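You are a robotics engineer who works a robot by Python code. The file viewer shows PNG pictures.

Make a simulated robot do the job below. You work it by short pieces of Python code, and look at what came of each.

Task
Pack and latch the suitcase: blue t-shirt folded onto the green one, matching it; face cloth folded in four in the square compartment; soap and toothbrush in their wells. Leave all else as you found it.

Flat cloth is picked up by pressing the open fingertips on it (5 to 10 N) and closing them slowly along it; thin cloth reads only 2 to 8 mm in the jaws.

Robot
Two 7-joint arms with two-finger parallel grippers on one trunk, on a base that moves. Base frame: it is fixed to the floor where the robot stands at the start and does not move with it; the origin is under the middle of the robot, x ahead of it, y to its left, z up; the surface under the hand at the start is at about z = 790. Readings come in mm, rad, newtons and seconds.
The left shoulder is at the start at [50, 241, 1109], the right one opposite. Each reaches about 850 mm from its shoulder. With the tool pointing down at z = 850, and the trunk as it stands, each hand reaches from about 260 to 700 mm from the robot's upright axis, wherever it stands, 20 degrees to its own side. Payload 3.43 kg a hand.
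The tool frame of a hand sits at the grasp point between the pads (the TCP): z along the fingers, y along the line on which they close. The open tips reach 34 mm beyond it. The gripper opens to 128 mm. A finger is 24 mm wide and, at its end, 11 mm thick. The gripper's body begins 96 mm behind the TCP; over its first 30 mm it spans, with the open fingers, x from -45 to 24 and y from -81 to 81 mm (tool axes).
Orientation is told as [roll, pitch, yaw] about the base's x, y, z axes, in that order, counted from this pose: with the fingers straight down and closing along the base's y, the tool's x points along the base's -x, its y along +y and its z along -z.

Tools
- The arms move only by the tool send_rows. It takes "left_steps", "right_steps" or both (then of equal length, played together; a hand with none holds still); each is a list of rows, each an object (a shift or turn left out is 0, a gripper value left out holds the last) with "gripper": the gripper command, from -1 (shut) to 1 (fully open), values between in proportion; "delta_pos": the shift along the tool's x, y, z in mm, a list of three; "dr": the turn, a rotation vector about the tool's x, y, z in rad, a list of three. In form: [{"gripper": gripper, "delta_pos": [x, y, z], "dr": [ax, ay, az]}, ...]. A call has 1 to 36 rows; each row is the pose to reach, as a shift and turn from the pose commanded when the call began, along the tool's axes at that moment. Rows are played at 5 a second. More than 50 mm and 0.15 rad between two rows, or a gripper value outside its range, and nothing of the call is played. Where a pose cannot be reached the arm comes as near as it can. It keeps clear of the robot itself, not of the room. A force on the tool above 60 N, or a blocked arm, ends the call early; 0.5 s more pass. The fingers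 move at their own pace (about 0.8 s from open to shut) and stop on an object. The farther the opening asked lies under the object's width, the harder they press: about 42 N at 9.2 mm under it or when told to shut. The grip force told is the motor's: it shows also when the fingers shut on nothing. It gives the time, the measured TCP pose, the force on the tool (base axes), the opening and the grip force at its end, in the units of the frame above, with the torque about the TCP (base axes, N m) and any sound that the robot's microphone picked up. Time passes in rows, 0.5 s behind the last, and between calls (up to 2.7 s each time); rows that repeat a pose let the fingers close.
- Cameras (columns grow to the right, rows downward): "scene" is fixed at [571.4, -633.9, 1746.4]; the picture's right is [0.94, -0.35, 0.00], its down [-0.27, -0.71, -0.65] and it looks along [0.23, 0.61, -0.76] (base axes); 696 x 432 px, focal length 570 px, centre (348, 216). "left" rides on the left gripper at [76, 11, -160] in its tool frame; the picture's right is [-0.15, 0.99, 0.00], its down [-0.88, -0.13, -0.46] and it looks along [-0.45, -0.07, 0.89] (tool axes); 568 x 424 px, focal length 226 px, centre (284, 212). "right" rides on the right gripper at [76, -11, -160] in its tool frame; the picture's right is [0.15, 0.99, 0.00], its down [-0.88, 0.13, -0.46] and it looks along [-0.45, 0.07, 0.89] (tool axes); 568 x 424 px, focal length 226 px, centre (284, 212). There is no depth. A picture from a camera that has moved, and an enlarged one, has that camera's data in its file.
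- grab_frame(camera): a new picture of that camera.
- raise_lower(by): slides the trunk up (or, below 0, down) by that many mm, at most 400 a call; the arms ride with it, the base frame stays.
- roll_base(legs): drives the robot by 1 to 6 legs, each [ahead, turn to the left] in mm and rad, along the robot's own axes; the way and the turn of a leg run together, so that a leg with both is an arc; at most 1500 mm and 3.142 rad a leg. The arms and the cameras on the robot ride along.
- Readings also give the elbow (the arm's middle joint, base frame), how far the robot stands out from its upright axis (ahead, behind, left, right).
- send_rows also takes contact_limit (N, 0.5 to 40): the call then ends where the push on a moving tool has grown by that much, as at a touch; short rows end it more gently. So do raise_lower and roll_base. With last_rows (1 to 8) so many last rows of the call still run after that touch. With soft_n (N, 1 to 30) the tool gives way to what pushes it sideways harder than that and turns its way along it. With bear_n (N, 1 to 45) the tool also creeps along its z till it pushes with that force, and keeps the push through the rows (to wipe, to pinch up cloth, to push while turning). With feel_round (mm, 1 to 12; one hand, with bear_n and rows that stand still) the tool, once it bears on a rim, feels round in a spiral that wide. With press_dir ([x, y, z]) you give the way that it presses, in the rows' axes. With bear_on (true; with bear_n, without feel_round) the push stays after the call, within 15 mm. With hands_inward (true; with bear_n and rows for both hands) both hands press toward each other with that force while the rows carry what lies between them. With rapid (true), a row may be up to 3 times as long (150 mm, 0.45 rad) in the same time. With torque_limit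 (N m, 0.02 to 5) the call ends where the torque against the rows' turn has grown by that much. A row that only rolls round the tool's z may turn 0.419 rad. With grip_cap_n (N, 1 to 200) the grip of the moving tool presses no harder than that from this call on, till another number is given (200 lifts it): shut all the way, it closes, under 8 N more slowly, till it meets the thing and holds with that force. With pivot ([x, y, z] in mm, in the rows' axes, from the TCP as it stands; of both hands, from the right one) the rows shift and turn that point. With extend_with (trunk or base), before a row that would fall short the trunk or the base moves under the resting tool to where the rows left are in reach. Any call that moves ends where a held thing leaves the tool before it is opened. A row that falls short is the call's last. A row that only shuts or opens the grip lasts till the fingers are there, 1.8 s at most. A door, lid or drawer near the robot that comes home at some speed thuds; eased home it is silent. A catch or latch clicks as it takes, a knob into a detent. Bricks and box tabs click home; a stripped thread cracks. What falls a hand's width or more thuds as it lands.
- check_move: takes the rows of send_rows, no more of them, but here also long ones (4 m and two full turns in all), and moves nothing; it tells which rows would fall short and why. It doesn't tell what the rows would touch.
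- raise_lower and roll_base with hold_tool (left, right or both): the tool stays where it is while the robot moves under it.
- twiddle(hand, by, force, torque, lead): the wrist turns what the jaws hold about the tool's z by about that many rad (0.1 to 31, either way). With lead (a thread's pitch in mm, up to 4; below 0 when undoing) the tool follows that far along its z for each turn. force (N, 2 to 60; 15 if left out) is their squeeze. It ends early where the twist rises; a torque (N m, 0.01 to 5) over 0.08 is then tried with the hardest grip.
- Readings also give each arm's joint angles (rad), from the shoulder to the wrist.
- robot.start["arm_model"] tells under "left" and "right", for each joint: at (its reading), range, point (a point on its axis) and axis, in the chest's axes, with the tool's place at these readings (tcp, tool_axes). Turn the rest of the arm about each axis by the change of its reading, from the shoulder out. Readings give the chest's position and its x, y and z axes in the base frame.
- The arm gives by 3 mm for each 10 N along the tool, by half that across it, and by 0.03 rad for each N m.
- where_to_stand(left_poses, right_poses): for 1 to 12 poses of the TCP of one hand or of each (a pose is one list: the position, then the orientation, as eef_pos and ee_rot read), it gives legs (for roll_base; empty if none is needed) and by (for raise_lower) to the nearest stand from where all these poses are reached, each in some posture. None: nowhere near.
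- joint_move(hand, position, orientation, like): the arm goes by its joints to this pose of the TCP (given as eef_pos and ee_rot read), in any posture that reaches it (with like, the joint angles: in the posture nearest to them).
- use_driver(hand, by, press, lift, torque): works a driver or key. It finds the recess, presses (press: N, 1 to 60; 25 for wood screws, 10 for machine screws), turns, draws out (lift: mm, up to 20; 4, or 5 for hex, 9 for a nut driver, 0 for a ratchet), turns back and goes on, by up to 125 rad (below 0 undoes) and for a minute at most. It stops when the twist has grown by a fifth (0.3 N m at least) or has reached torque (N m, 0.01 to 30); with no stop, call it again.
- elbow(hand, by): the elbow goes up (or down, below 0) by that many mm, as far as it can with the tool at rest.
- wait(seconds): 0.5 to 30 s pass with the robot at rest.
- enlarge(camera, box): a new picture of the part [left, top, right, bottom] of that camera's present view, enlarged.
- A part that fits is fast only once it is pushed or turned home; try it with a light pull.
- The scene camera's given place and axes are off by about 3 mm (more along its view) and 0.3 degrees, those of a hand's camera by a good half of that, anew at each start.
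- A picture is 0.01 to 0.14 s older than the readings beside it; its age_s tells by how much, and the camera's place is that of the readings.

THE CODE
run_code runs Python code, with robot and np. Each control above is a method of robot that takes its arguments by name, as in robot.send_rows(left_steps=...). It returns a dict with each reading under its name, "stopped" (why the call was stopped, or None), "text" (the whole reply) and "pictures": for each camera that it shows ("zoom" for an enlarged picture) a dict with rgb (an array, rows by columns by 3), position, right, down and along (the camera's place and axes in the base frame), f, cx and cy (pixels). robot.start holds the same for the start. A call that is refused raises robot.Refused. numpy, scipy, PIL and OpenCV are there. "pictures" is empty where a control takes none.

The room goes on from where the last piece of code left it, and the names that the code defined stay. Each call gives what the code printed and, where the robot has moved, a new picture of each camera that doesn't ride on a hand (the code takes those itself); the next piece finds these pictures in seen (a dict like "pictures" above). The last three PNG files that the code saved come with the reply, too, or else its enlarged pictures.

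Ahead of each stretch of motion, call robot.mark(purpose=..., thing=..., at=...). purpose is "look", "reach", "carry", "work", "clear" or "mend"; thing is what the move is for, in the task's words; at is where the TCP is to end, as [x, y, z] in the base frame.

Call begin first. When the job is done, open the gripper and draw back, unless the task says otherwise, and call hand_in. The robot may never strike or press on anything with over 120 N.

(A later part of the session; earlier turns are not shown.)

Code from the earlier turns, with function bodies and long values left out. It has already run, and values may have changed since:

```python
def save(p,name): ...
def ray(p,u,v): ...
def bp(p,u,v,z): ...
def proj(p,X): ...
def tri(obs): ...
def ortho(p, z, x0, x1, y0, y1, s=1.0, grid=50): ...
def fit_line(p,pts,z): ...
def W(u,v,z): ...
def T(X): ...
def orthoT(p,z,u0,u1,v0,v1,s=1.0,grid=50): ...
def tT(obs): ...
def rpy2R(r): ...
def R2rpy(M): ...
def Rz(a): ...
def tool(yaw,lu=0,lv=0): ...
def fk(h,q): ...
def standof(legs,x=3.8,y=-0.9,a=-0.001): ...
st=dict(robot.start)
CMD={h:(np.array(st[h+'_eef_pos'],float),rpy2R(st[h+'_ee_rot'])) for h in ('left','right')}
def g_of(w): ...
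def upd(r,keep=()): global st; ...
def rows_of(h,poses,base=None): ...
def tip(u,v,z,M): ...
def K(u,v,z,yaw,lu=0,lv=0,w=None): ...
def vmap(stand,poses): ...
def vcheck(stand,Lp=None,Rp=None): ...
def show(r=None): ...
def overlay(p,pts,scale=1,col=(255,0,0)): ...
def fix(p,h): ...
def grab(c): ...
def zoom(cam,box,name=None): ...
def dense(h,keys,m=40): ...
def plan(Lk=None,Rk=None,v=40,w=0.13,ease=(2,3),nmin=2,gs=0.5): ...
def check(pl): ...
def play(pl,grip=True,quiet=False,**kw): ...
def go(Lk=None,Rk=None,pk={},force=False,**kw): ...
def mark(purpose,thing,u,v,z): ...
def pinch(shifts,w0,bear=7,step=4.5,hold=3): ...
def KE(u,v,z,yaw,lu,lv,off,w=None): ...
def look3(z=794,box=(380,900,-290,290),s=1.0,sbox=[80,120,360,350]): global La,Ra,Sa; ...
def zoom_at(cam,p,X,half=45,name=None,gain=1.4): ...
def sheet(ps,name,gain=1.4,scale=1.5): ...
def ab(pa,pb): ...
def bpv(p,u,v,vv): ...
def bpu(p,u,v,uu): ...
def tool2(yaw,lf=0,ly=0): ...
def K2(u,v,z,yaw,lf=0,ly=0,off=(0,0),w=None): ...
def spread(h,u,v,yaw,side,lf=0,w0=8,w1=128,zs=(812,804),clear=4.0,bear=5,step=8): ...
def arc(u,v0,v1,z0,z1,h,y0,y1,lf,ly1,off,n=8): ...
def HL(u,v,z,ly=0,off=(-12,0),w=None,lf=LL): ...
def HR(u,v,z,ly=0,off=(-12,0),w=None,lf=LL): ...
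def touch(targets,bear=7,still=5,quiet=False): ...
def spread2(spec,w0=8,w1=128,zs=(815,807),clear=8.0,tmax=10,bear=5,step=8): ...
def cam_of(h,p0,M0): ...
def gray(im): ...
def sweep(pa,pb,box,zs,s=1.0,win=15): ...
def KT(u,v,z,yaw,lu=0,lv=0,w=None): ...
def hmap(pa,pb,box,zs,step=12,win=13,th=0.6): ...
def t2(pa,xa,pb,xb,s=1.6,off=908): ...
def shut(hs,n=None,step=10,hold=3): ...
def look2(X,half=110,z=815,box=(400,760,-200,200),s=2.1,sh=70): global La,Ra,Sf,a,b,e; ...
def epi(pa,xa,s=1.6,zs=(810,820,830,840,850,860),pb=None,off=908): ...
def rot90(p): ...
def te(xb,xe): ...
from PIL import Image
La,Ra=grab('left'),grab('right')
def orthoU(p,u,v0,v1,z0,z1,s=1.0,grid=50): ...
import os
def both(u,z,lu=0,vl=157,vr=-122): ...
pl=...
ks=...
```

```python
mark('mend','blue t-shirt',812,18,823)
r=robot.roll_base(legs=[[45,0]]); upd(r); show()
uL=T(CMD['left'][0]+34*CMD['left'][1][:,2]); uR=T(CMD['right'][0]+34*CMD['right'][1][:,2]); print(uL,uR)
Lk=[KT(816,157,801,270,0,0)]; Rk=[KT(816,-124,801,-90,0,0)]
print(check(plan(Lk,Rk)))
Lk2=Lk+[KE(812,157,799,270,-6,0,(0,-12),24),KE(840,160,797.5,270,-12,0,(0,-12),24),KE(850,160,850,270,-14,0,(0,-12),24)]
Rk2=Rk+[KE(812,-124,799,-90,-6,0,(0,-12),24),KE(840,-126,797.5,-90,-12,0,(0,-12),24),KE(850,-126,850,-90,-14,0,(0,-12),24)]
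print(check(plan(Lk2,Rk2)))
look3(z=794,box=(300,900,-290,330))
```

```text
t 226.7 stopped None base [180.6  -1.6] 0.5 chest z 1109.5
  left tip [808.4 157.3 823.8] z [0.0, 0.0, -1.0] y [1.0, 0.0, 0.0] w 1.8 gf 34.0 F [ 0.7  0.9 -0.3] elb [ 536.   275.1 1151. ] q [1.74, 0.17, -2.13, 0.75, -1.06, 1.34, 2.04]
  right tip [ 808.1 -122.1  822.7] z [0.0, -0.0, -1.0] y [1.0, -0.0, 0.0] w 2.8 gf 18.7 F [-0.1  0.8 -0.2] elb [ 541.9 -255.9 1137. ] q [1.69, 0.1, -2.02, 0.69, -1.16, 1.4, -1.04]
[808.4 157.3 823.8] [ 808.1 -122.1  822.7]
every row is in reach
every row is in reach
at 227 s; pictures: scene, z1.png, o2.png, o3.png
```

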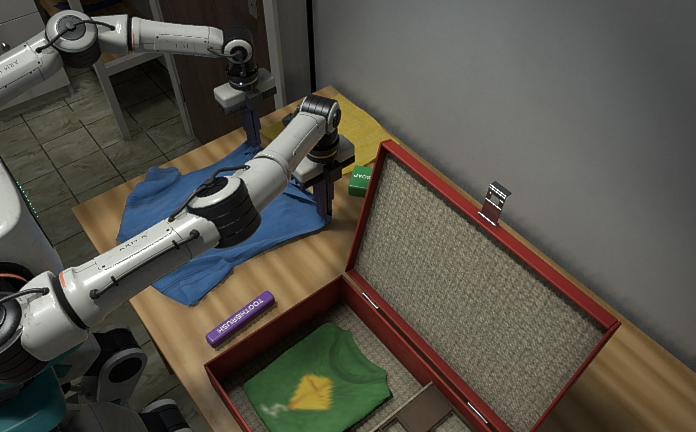

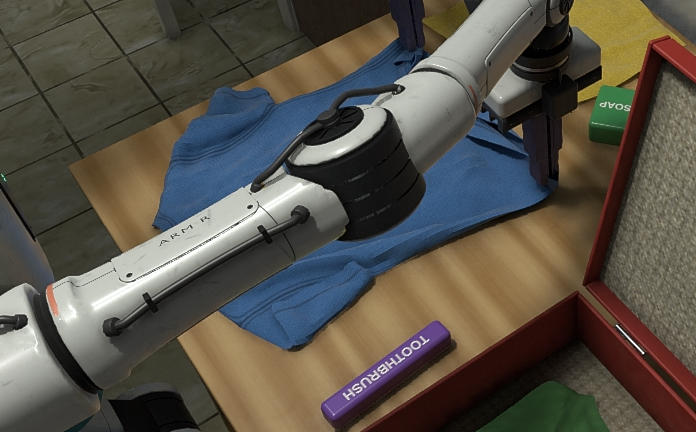

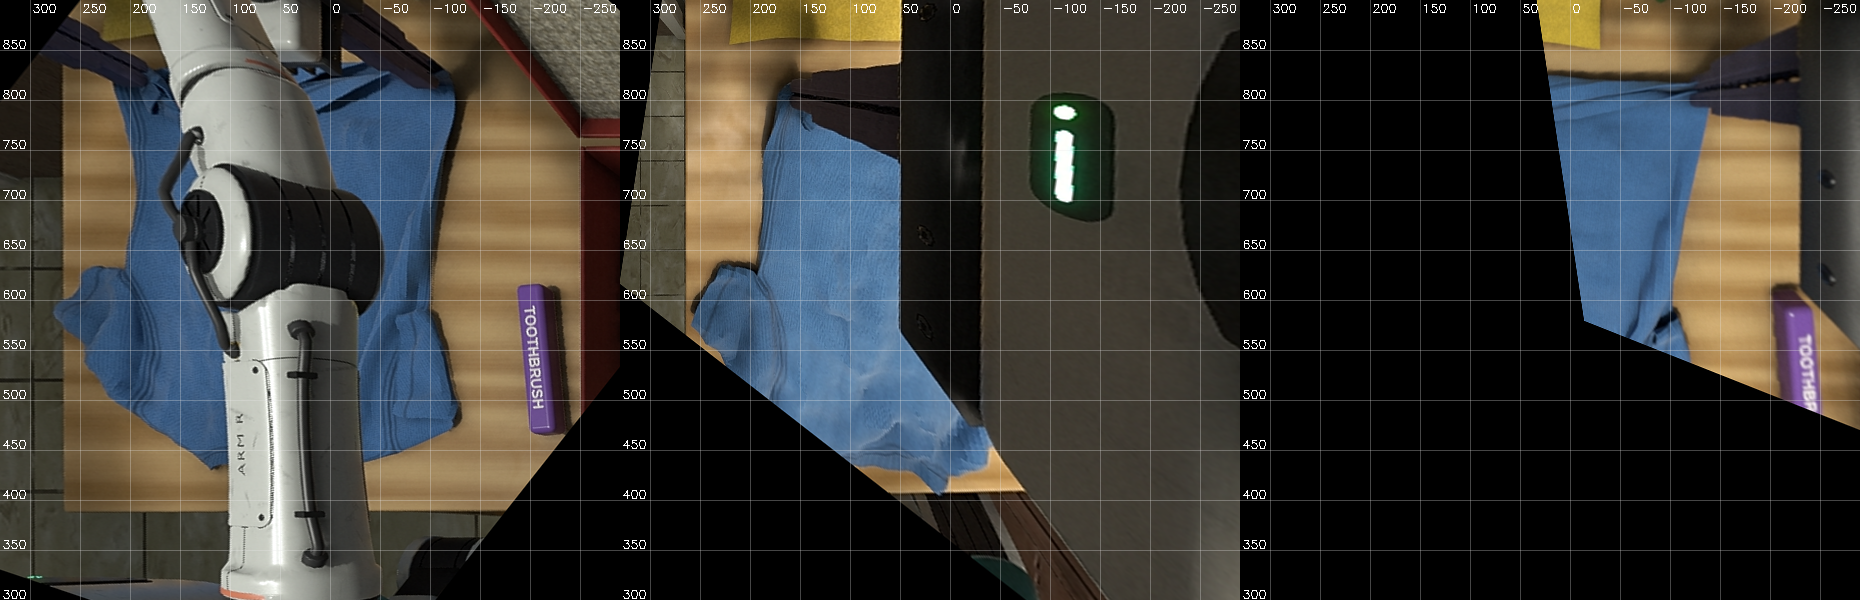

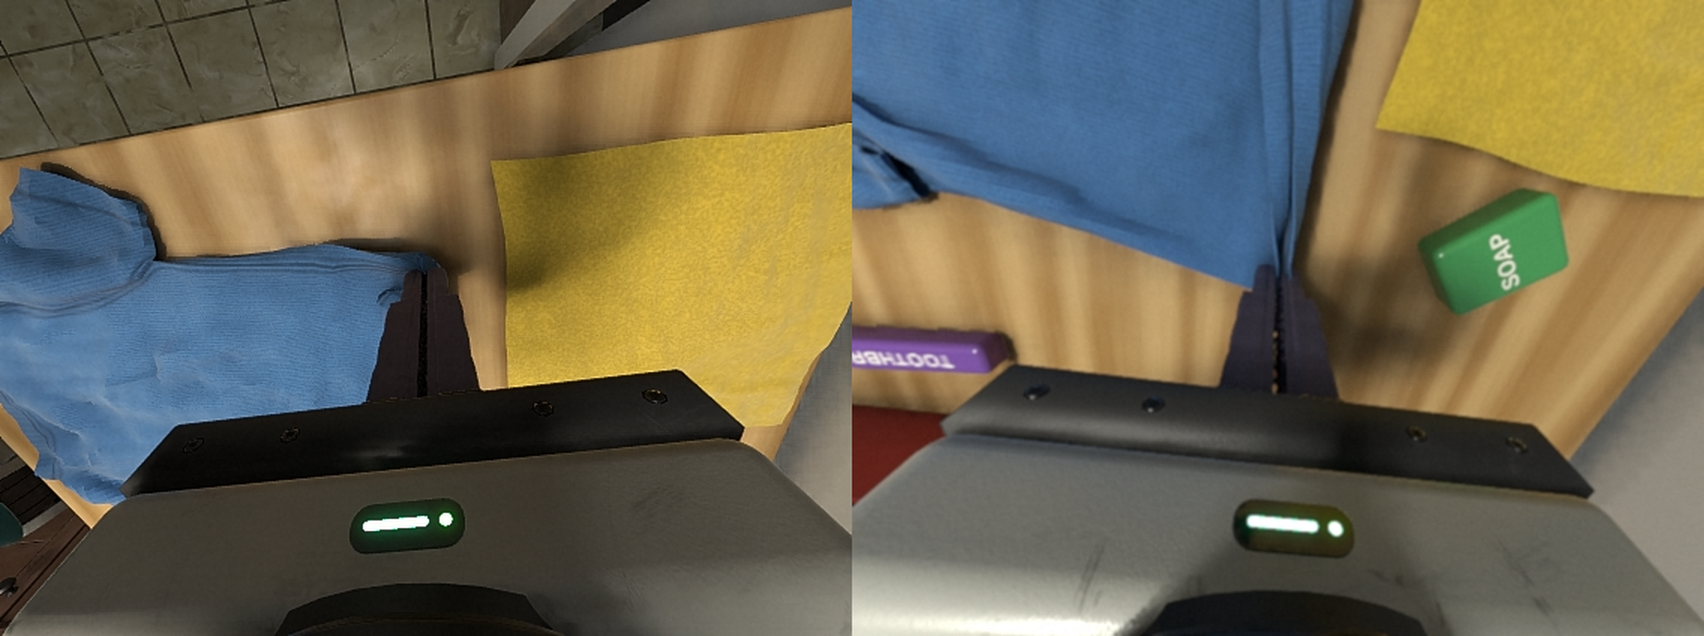

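```python
mark('mend','blue t-shirt',816,18,800)
go(Lk,Rk,pk=dict(v=12,ease=(0,1)))
go([KE(813,157,799,270,-4,0,(0,-12),24)],[KE(813,-124,799,-90,-4,0,(0,-12),24)],pk=dict(gs=0.12,ease=(0,0)))
mark('mend','blue t-shirt',600,30,1000)
pl1=plan([KE(842,160,797.5,270,-12,0,(0,-12),24)],[KE(842,-126,797.5,-90,-12,0,(0,-12),24)],v=12,ease=(1,0))
play(pl1)
go([KT(845,165,850,262,-14,0,30),KT(760,190,950,220,-8,0,34),KT(620,215,1000,180,0,0,34)],[KT(845,-128,850,-98,-14,0,30),KT(750,-135,950,-140,-8,0,34),KT(600,-140,1000,-180,0,0,34)])
look3(z=794,box=(370,880,-250,300),s=1.15)
```

```text
3 rows; every row is in reach
t 227.8 stopped None base [180.8  -1.5] 0.5 chest z 1109.5
  left tip [816.  156.8 800.9] z [0.0, -0.0, -1.0] y [1.0, -0.0, 0.0] w 1.8 gf 33.3 F [ 0.8  0.1 -0.1] elb [ 540.3  262.1 1131. ] q [1.67, 0.13, -2.13, 0.65, -1.07, 1.34, 2.0]
  right tip [ 815.8 -124.3  801.4] z [0.0, -0.0, -1.0] y [1.0, -0.0, 0.0] w 2.8 gf 18.6 F [-0.5  0.5  1.9] elb [ 543.9 -242.9 1119. ] q [1.63, 0.06, -2.02, 0.58, -1.17, 1.38, -1.09]
4 rows; every row is in reach
t 229.2 stopped None base [180.8  -1.5] 0.5 chest z 1109.5
  left tip [825.6 156.9 800.1] z [0.07, -0.0, -1.0] y [1.0, -0.0, 0.07] w 24.1 gf 0.3 F [ 1.1  0.2 -0.2] elb [ 537.9  274.5 1139. ] q [1.7, 0.17, -2.14, 0.76, -1.1, 1.24, 2.05]
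  right tip [ 825.4 -123.9  799.9] z [0.06, -0.0, -1.0] y [1.0, -0.0, 0.06] w 23.8 gf 0.0 F [-0.2 -0.   1. ] elb [ 543.1 -255.2 1125. ] q [1.65, 0.1, -2.03, 0.68, -1.2, 1.3, -1.04]
t 230.3 stopped None base [180.8  -1.5] 0.5 chest z 1109.5
  left tip [853.8 160.1 799.7] z [0.21, -0.0, -0.98] y [0.98, -0.0, 0.21] w 24.1 gf 0.1 F [0.5 0.5 0.1] elb [ 536.2  285.5 1144. ] q [1.72, 0.2, -2.17, 0.83, -1.18, 1.09, 2.12]
  right tip [ 854.3 -126.2  799.9] z [0.21, -0.0, -0.98] y [0.98, -0.0, 0.21] w 23.8 gf 0.0 F [0.4 0.4 0.5] elb [ 542.  -268.5 1131. ] q [1.67, 0.14, -2.06, 0.78, -1.28, 1.15, -0.96]
16 rows; every row is in reach
t 234.0 stopped None base [180.8  -1.5] 0.5 chest z 1110.2
  left tip [620.5 215.6 999.4] z [0.0, -0.0, -1.0] y [-0.0, -1.0, 0.0] w 33.2 gf 0.1 F [ 1.1  0.2 -1.3] elb [ 419.4  439.3 1253. ] q [2.25, 0.76, -1.96, 1.76, -1.09, 1.59, 0.9]
  right tip [ 600.7 -140.3  999.5] z [0.0, -0.0, -1.0] y [-0.0, -1.0, 0.0] w 33.9 gf 0.0 F [1.1 0.3 0.8] elb [ 428.1 -382.2 1310. ] q [2.41, 0.52, -2.12, 1.79, -0.89, 1.4, 1.0]
at 234 s; pictures: scene, z1.png, o2.png, o3.png
```

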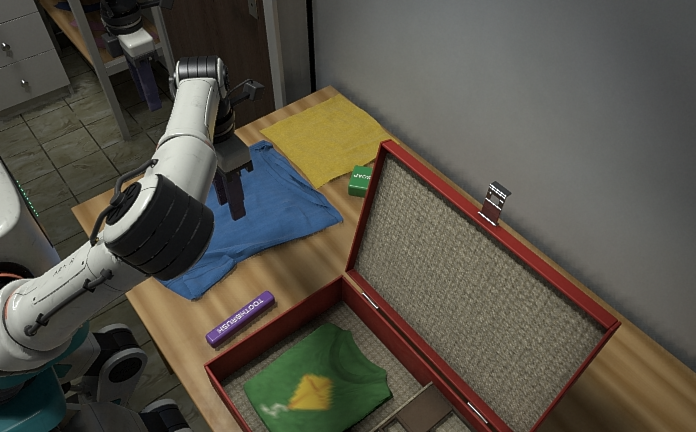

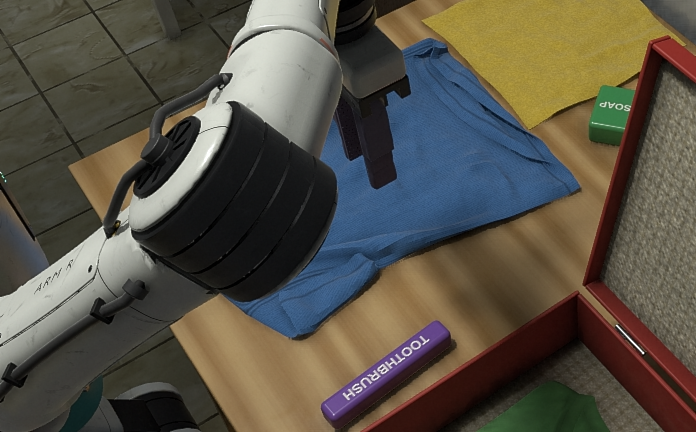

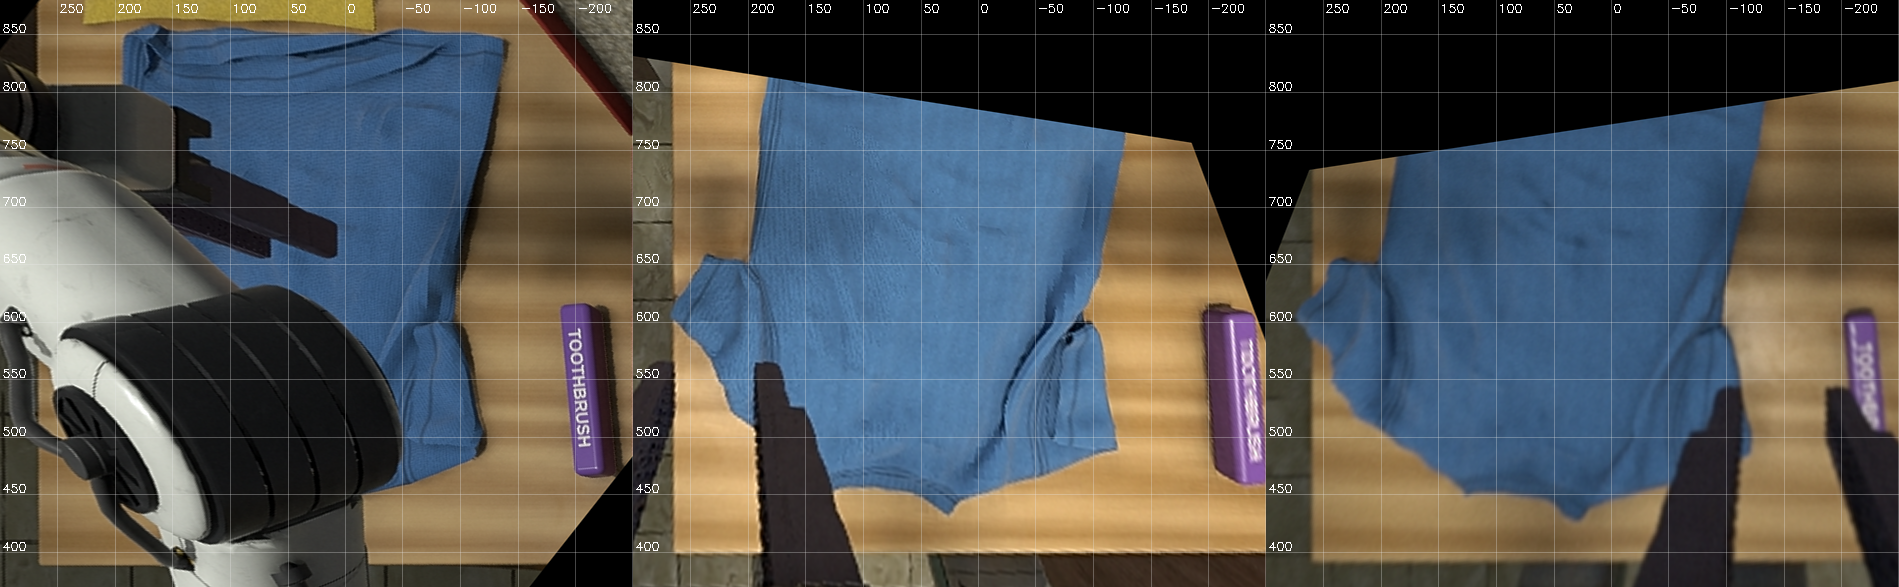

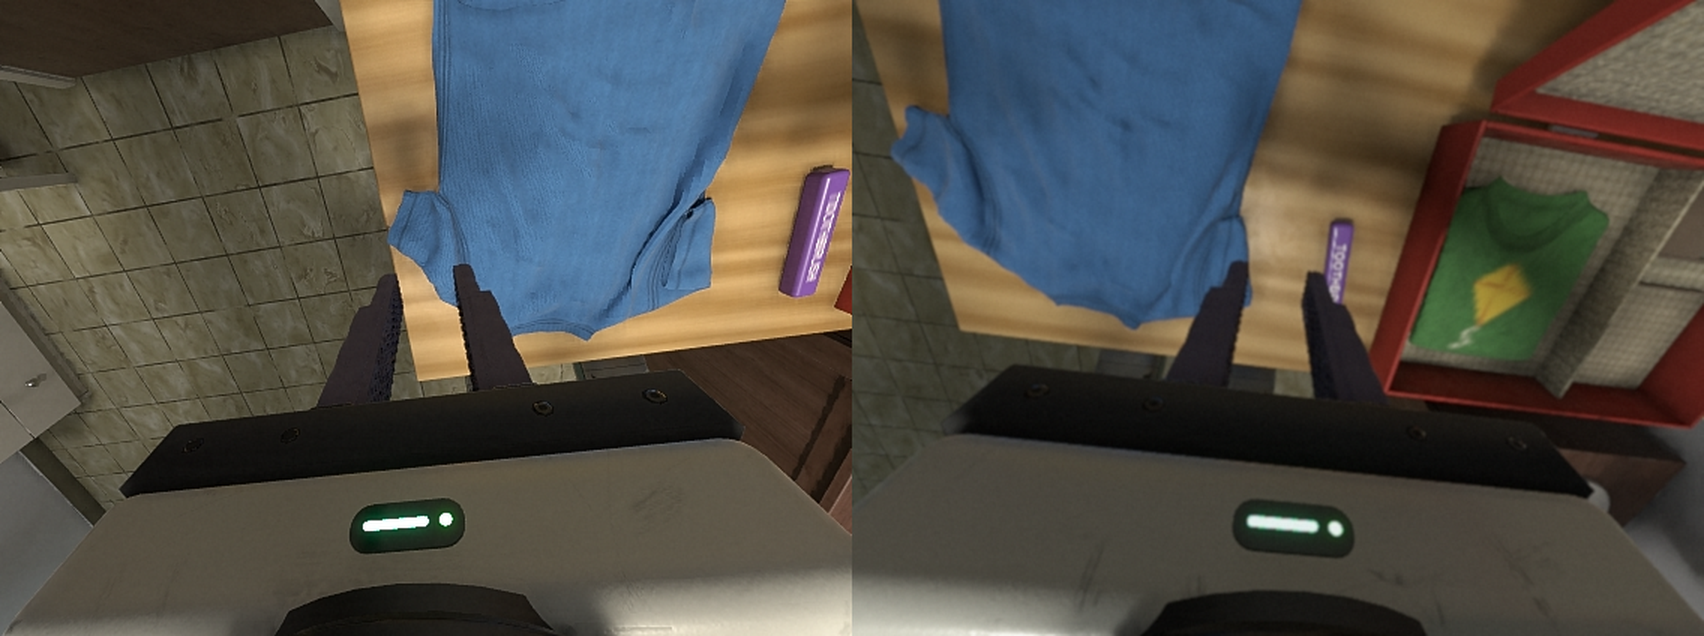

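```python
a=zoom_at('left',La,W(560,-70,795),65); b=zoom_at('right',Ra,W(560,-70,795),65)
c=zoom_at('left',La,W(580,220,795),60); d=zoom_at('right',Ra,W(580,220,795),55)
sheet([a,b],'z1.png',1.35,1.6); sheet([c,d],'z2.png',1.35,1.6)
e=zoom('scene',[160,230,250,310]); f=zoom('scene',[235,125,355,235]); sheet([e,f],'z3.png',1.7,1.7)
```

```text
at 234 s; pictures: z1.png, z2.png
```

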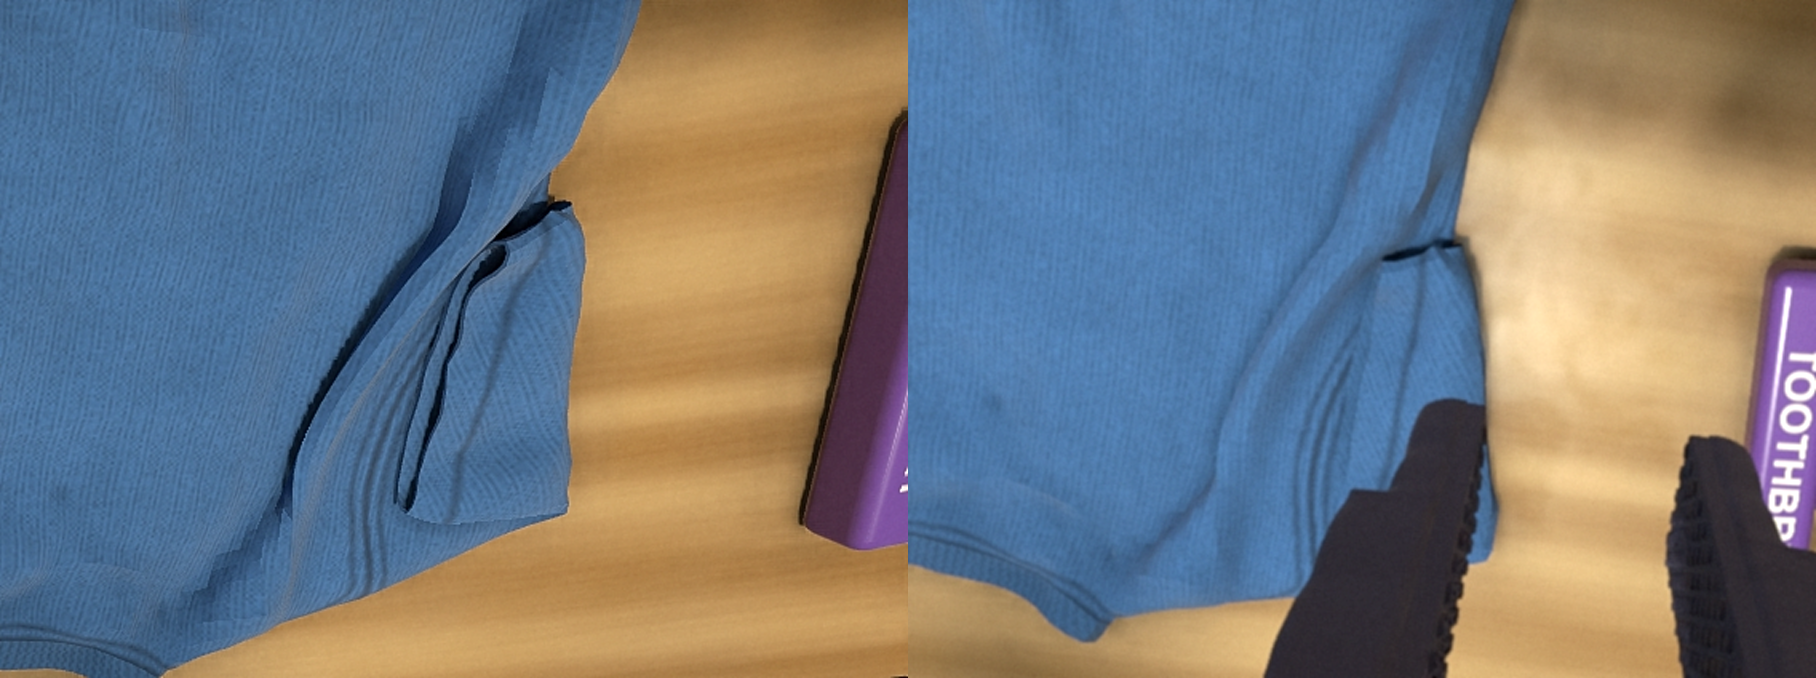

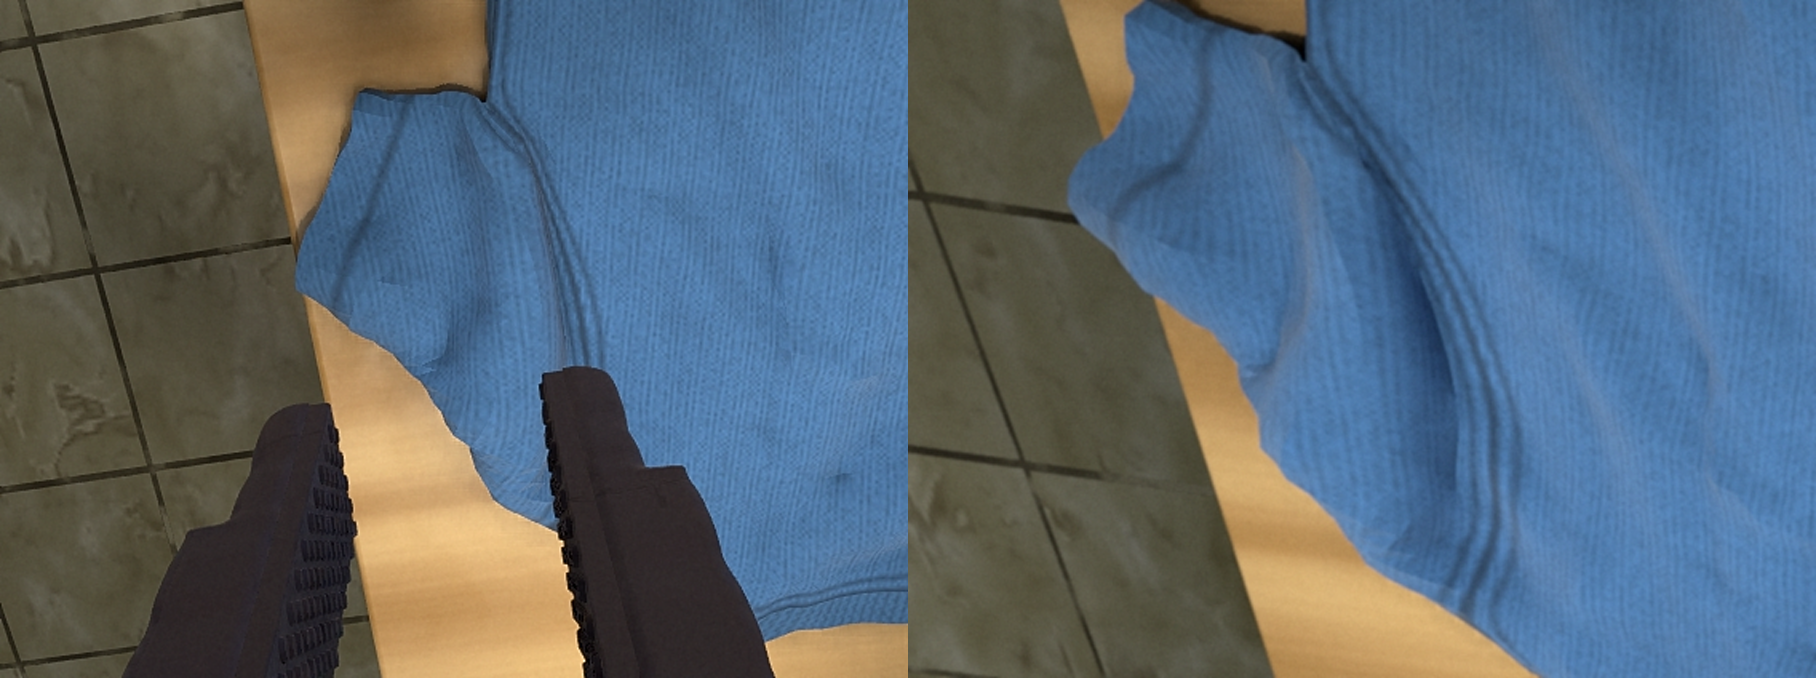

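```python
S0=robot.start['pictures']['scene']
a=zoom('left',[240,0,520,240]); 
i0=orthoT(S0,794,370,900,-300,320,1.5); i1=orthoT(a,794,370,900,-300,320,1.5)
Image.fromarray(np.hstack([np.clip(i0*1.4,0,255).astype(np.uint8),i1])).save('o2.png')
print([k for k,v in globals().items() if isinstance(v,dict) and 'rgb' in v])
print(sorted(os.listdir('.')))
```

```text
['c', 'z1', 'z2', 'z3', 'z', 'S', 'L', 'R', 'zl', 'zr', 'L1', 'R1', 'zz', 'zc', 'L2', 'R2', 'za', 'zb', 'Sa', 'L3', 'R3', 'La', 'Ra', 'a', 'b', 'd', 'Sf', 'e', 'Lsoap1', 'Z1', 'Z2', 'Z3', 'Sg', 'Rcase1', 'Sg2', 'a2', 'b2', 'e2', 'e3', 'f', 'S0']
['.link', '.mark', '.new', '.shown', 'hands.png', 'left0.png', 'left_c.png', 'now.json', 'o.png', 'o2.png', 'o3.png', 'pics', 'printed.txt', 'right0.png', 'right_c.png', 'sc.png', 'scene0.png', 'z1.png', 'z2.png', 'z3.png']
at 234 s; pictures: o2.png
```

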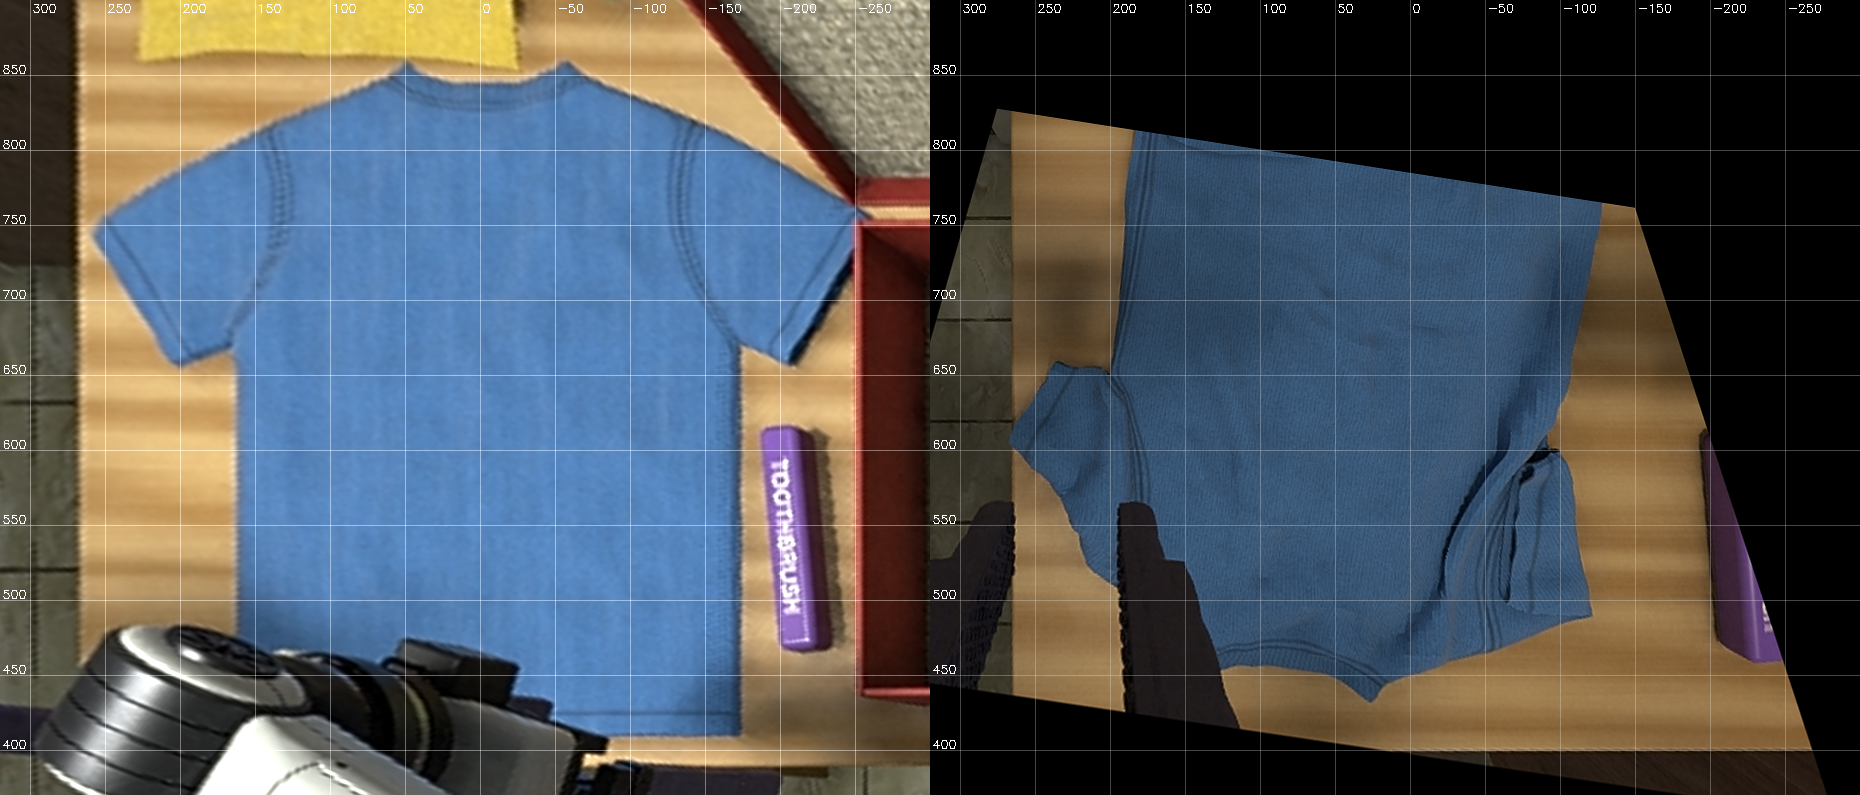

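View /workdir/runs/start0/z3.png

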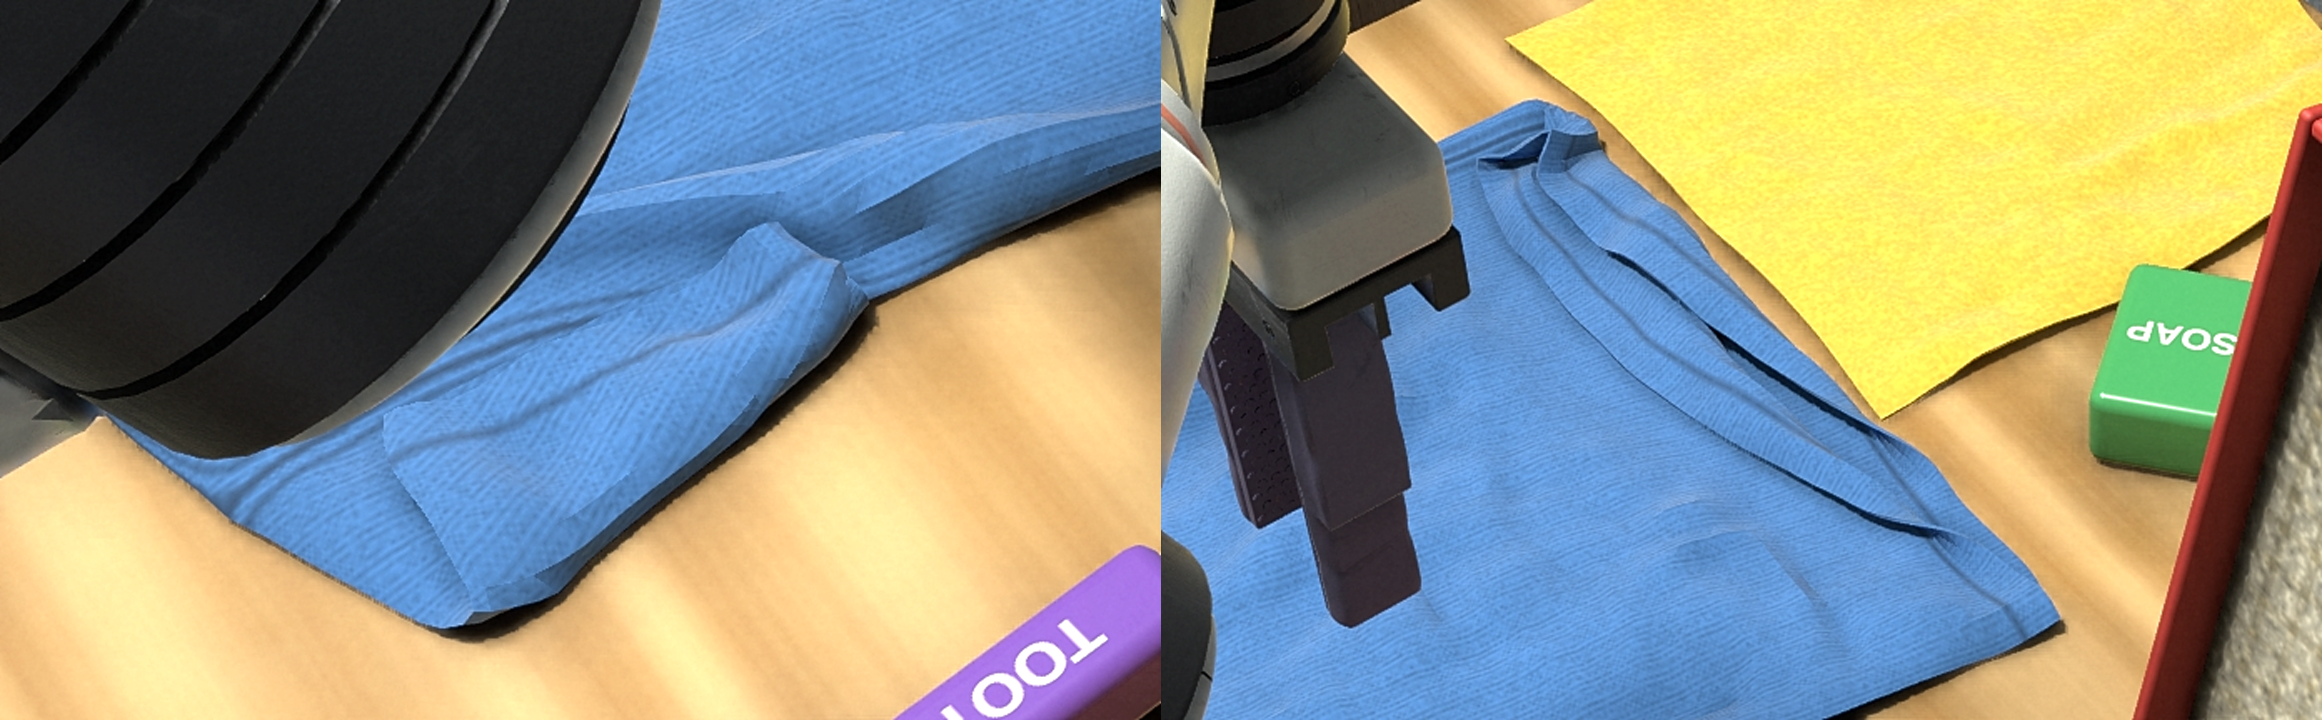

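```python
mark('mend','blue t-shirt',520,70,795)
go([KT(560,198,880,180,0,0,10),KT(538,188,812,180,0,0,2)],[KT(535,-75,880,-180,0,0,10),KT(505,-50,812,-180,0,0,2)])
touch({'left':[KT(538,188,z,180) for z in (803,797)],'right':[KT(505,-50,z,-180) for z in (803,797)]},bear=5,still=5)
look2((520,70,795),half=150,z=794,box=(400,760,-200,300),s=1.6)
```

```text
9 rows; every row is in reach
t 236.3 stopped None base [180.8  -1.5] 0.5 chest z 1109.1
  left tip [538.4 187.8 811.8] z [0.0, 0.0, -1.0] y [-0.0, -1.0, -0.0] w 0.0 gf 30.7 F [ 1.4  0.7 -0.6] elb [ 442.1  447.8 1196. ] q [2.01, 0.79, -2.17, 2.2, -1.48, 1.18, 1.29]
  right tip [505.1 -50.  811.8] z [0.0, -0.0, -1.0] y [0.0, -1.0, 0.0] w 0.0 gf 29.9 F [-0.2  0.1  1.5] elb [ 490.6 -275.2 1280. ] q [2.2, 0.15, -2.26, 2.11, -1.2, 0.83, 1.6]
not yet pressing [('left', [-0.3, 1.6, 5.5]), ('right', [0.0, 0.5, 0.4])]
t 239.0 stopped None base [180.8  -1.5] 0.5 chest z 1109.2
  left tip [538.5 188.1 792.2] z [0.0, 0.0, -1.0] y [-0.0, -1.0, -0.0] w 0.0 gf 30.1 F [0.4 1.8 4.6] elb [ 448.7  445.7 1186. ] q [1.96, 0.78, -2.19, 2.19, -1.54, 1.15, 1.31]
  right tip [505.1 -49.4 792.4] z [0.0, 0.0, -1.0] y [0.0, -1.0, 0.0] w 0.0 gf 30.1 F [ 0.  -1.6  5.5] elb [ 497.7 -265.9 1271. ] q [2.16, 0.12, -2.29, 2.1, -1.25, 0.78, 1.63]
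  > left_mean force: [-0.2, 1.78, 4.84]
  > right_mean force: [-0.09, -0.11, 1.65]
at 239 s; pictures: scene, z1.png, z2.png, o2.png
```

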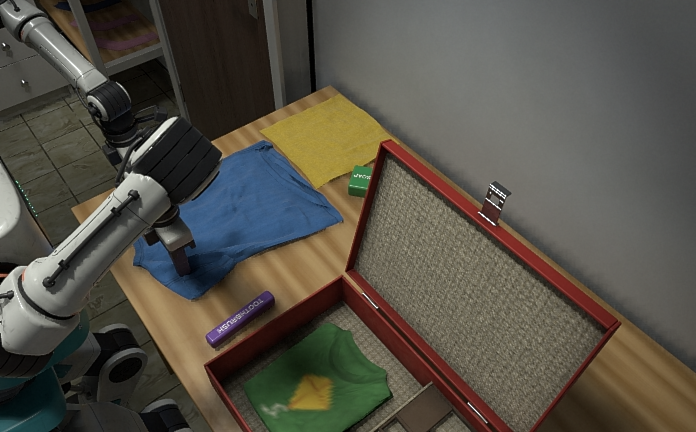

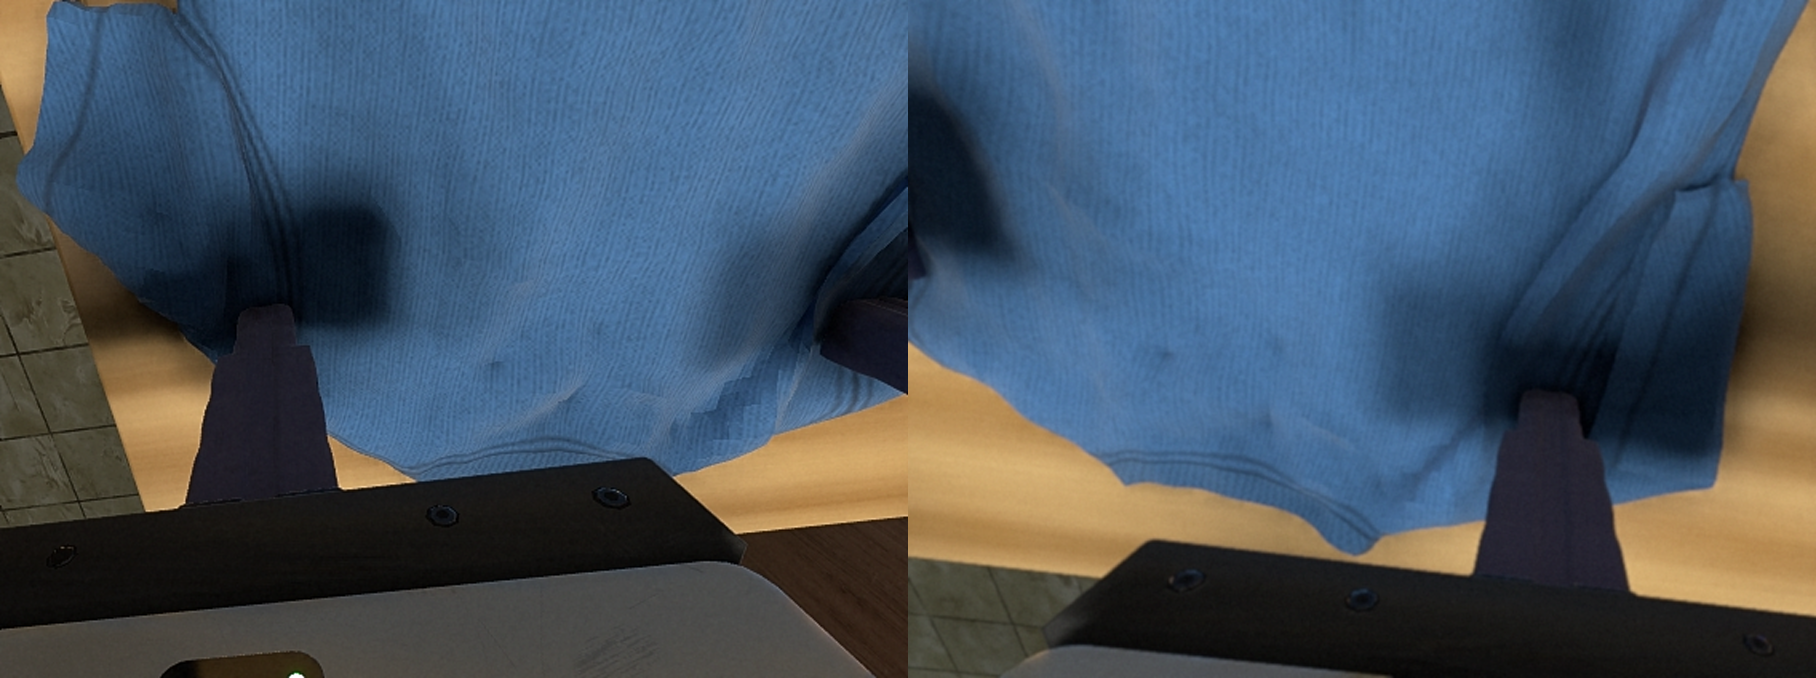

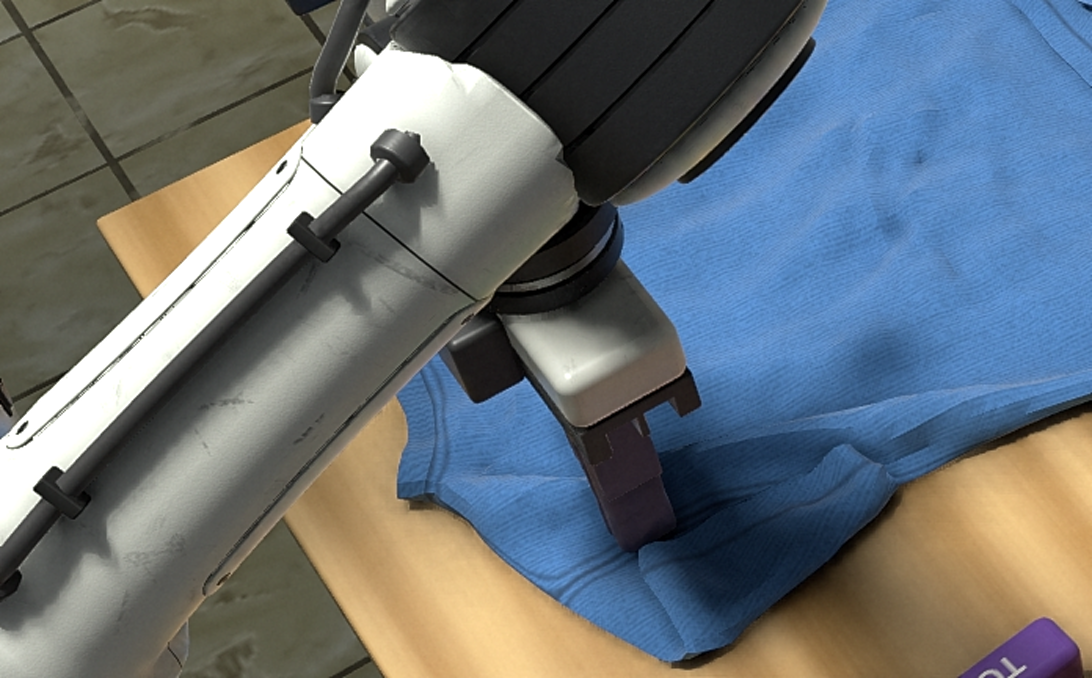

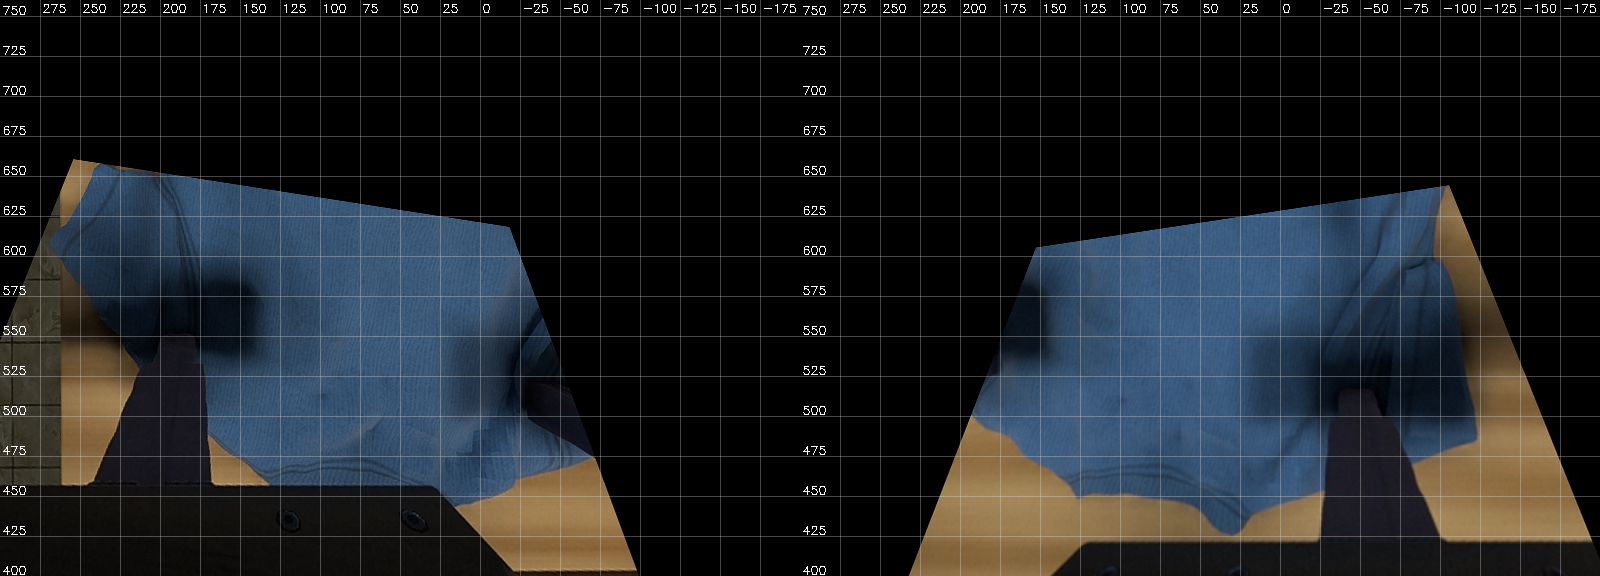

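```python
def tipT(h): return T(CMD[h][0]+34*CMD[h][1][:,2])
zl,zr=tipT('left')[2],tipT('right')[2]
mark('mend','blue t-shirt',482,25,792)
go([KT(478,166,zl,190)],[KT(487,-113,zr,-172)],pk=dict(v=8,ease=(1,1)),bear_n=5)
look3(z=794,box=(370,880,-250,300),s=1.15)
```

```text
10 rows; every row is in reach
t 241.4 stopped None base [180.8  -1.5] 0.5 chest z 1109.1
  left tip [480.  165.6 792.4] z [0.01, -0.01, -1.0] y [0.17, -0.99, 0.01] w 0.0 gf 30.4 F [ 2.2 -1.   4.2] elb [ 453.2  440.  1186. ] q [1.95, 0.76, -2.17, 2.4, -1.63, 1.14, 1.73]
  right tip [ 487.3 -111.2  792.4] z [-0.0, 0.01, -1.0] y [0.13, -0.99, -0.01] w 0.0 gf 29.4 F [0.2 3.  6. ] elb [ 481.7 -322.7 1278. ] q [2.22, 0.3, -2.4, 2.28, -1.37, 0.74, 1.5]
at 242 s; pictures: scene, z1.png, o2.png, o3.png
```

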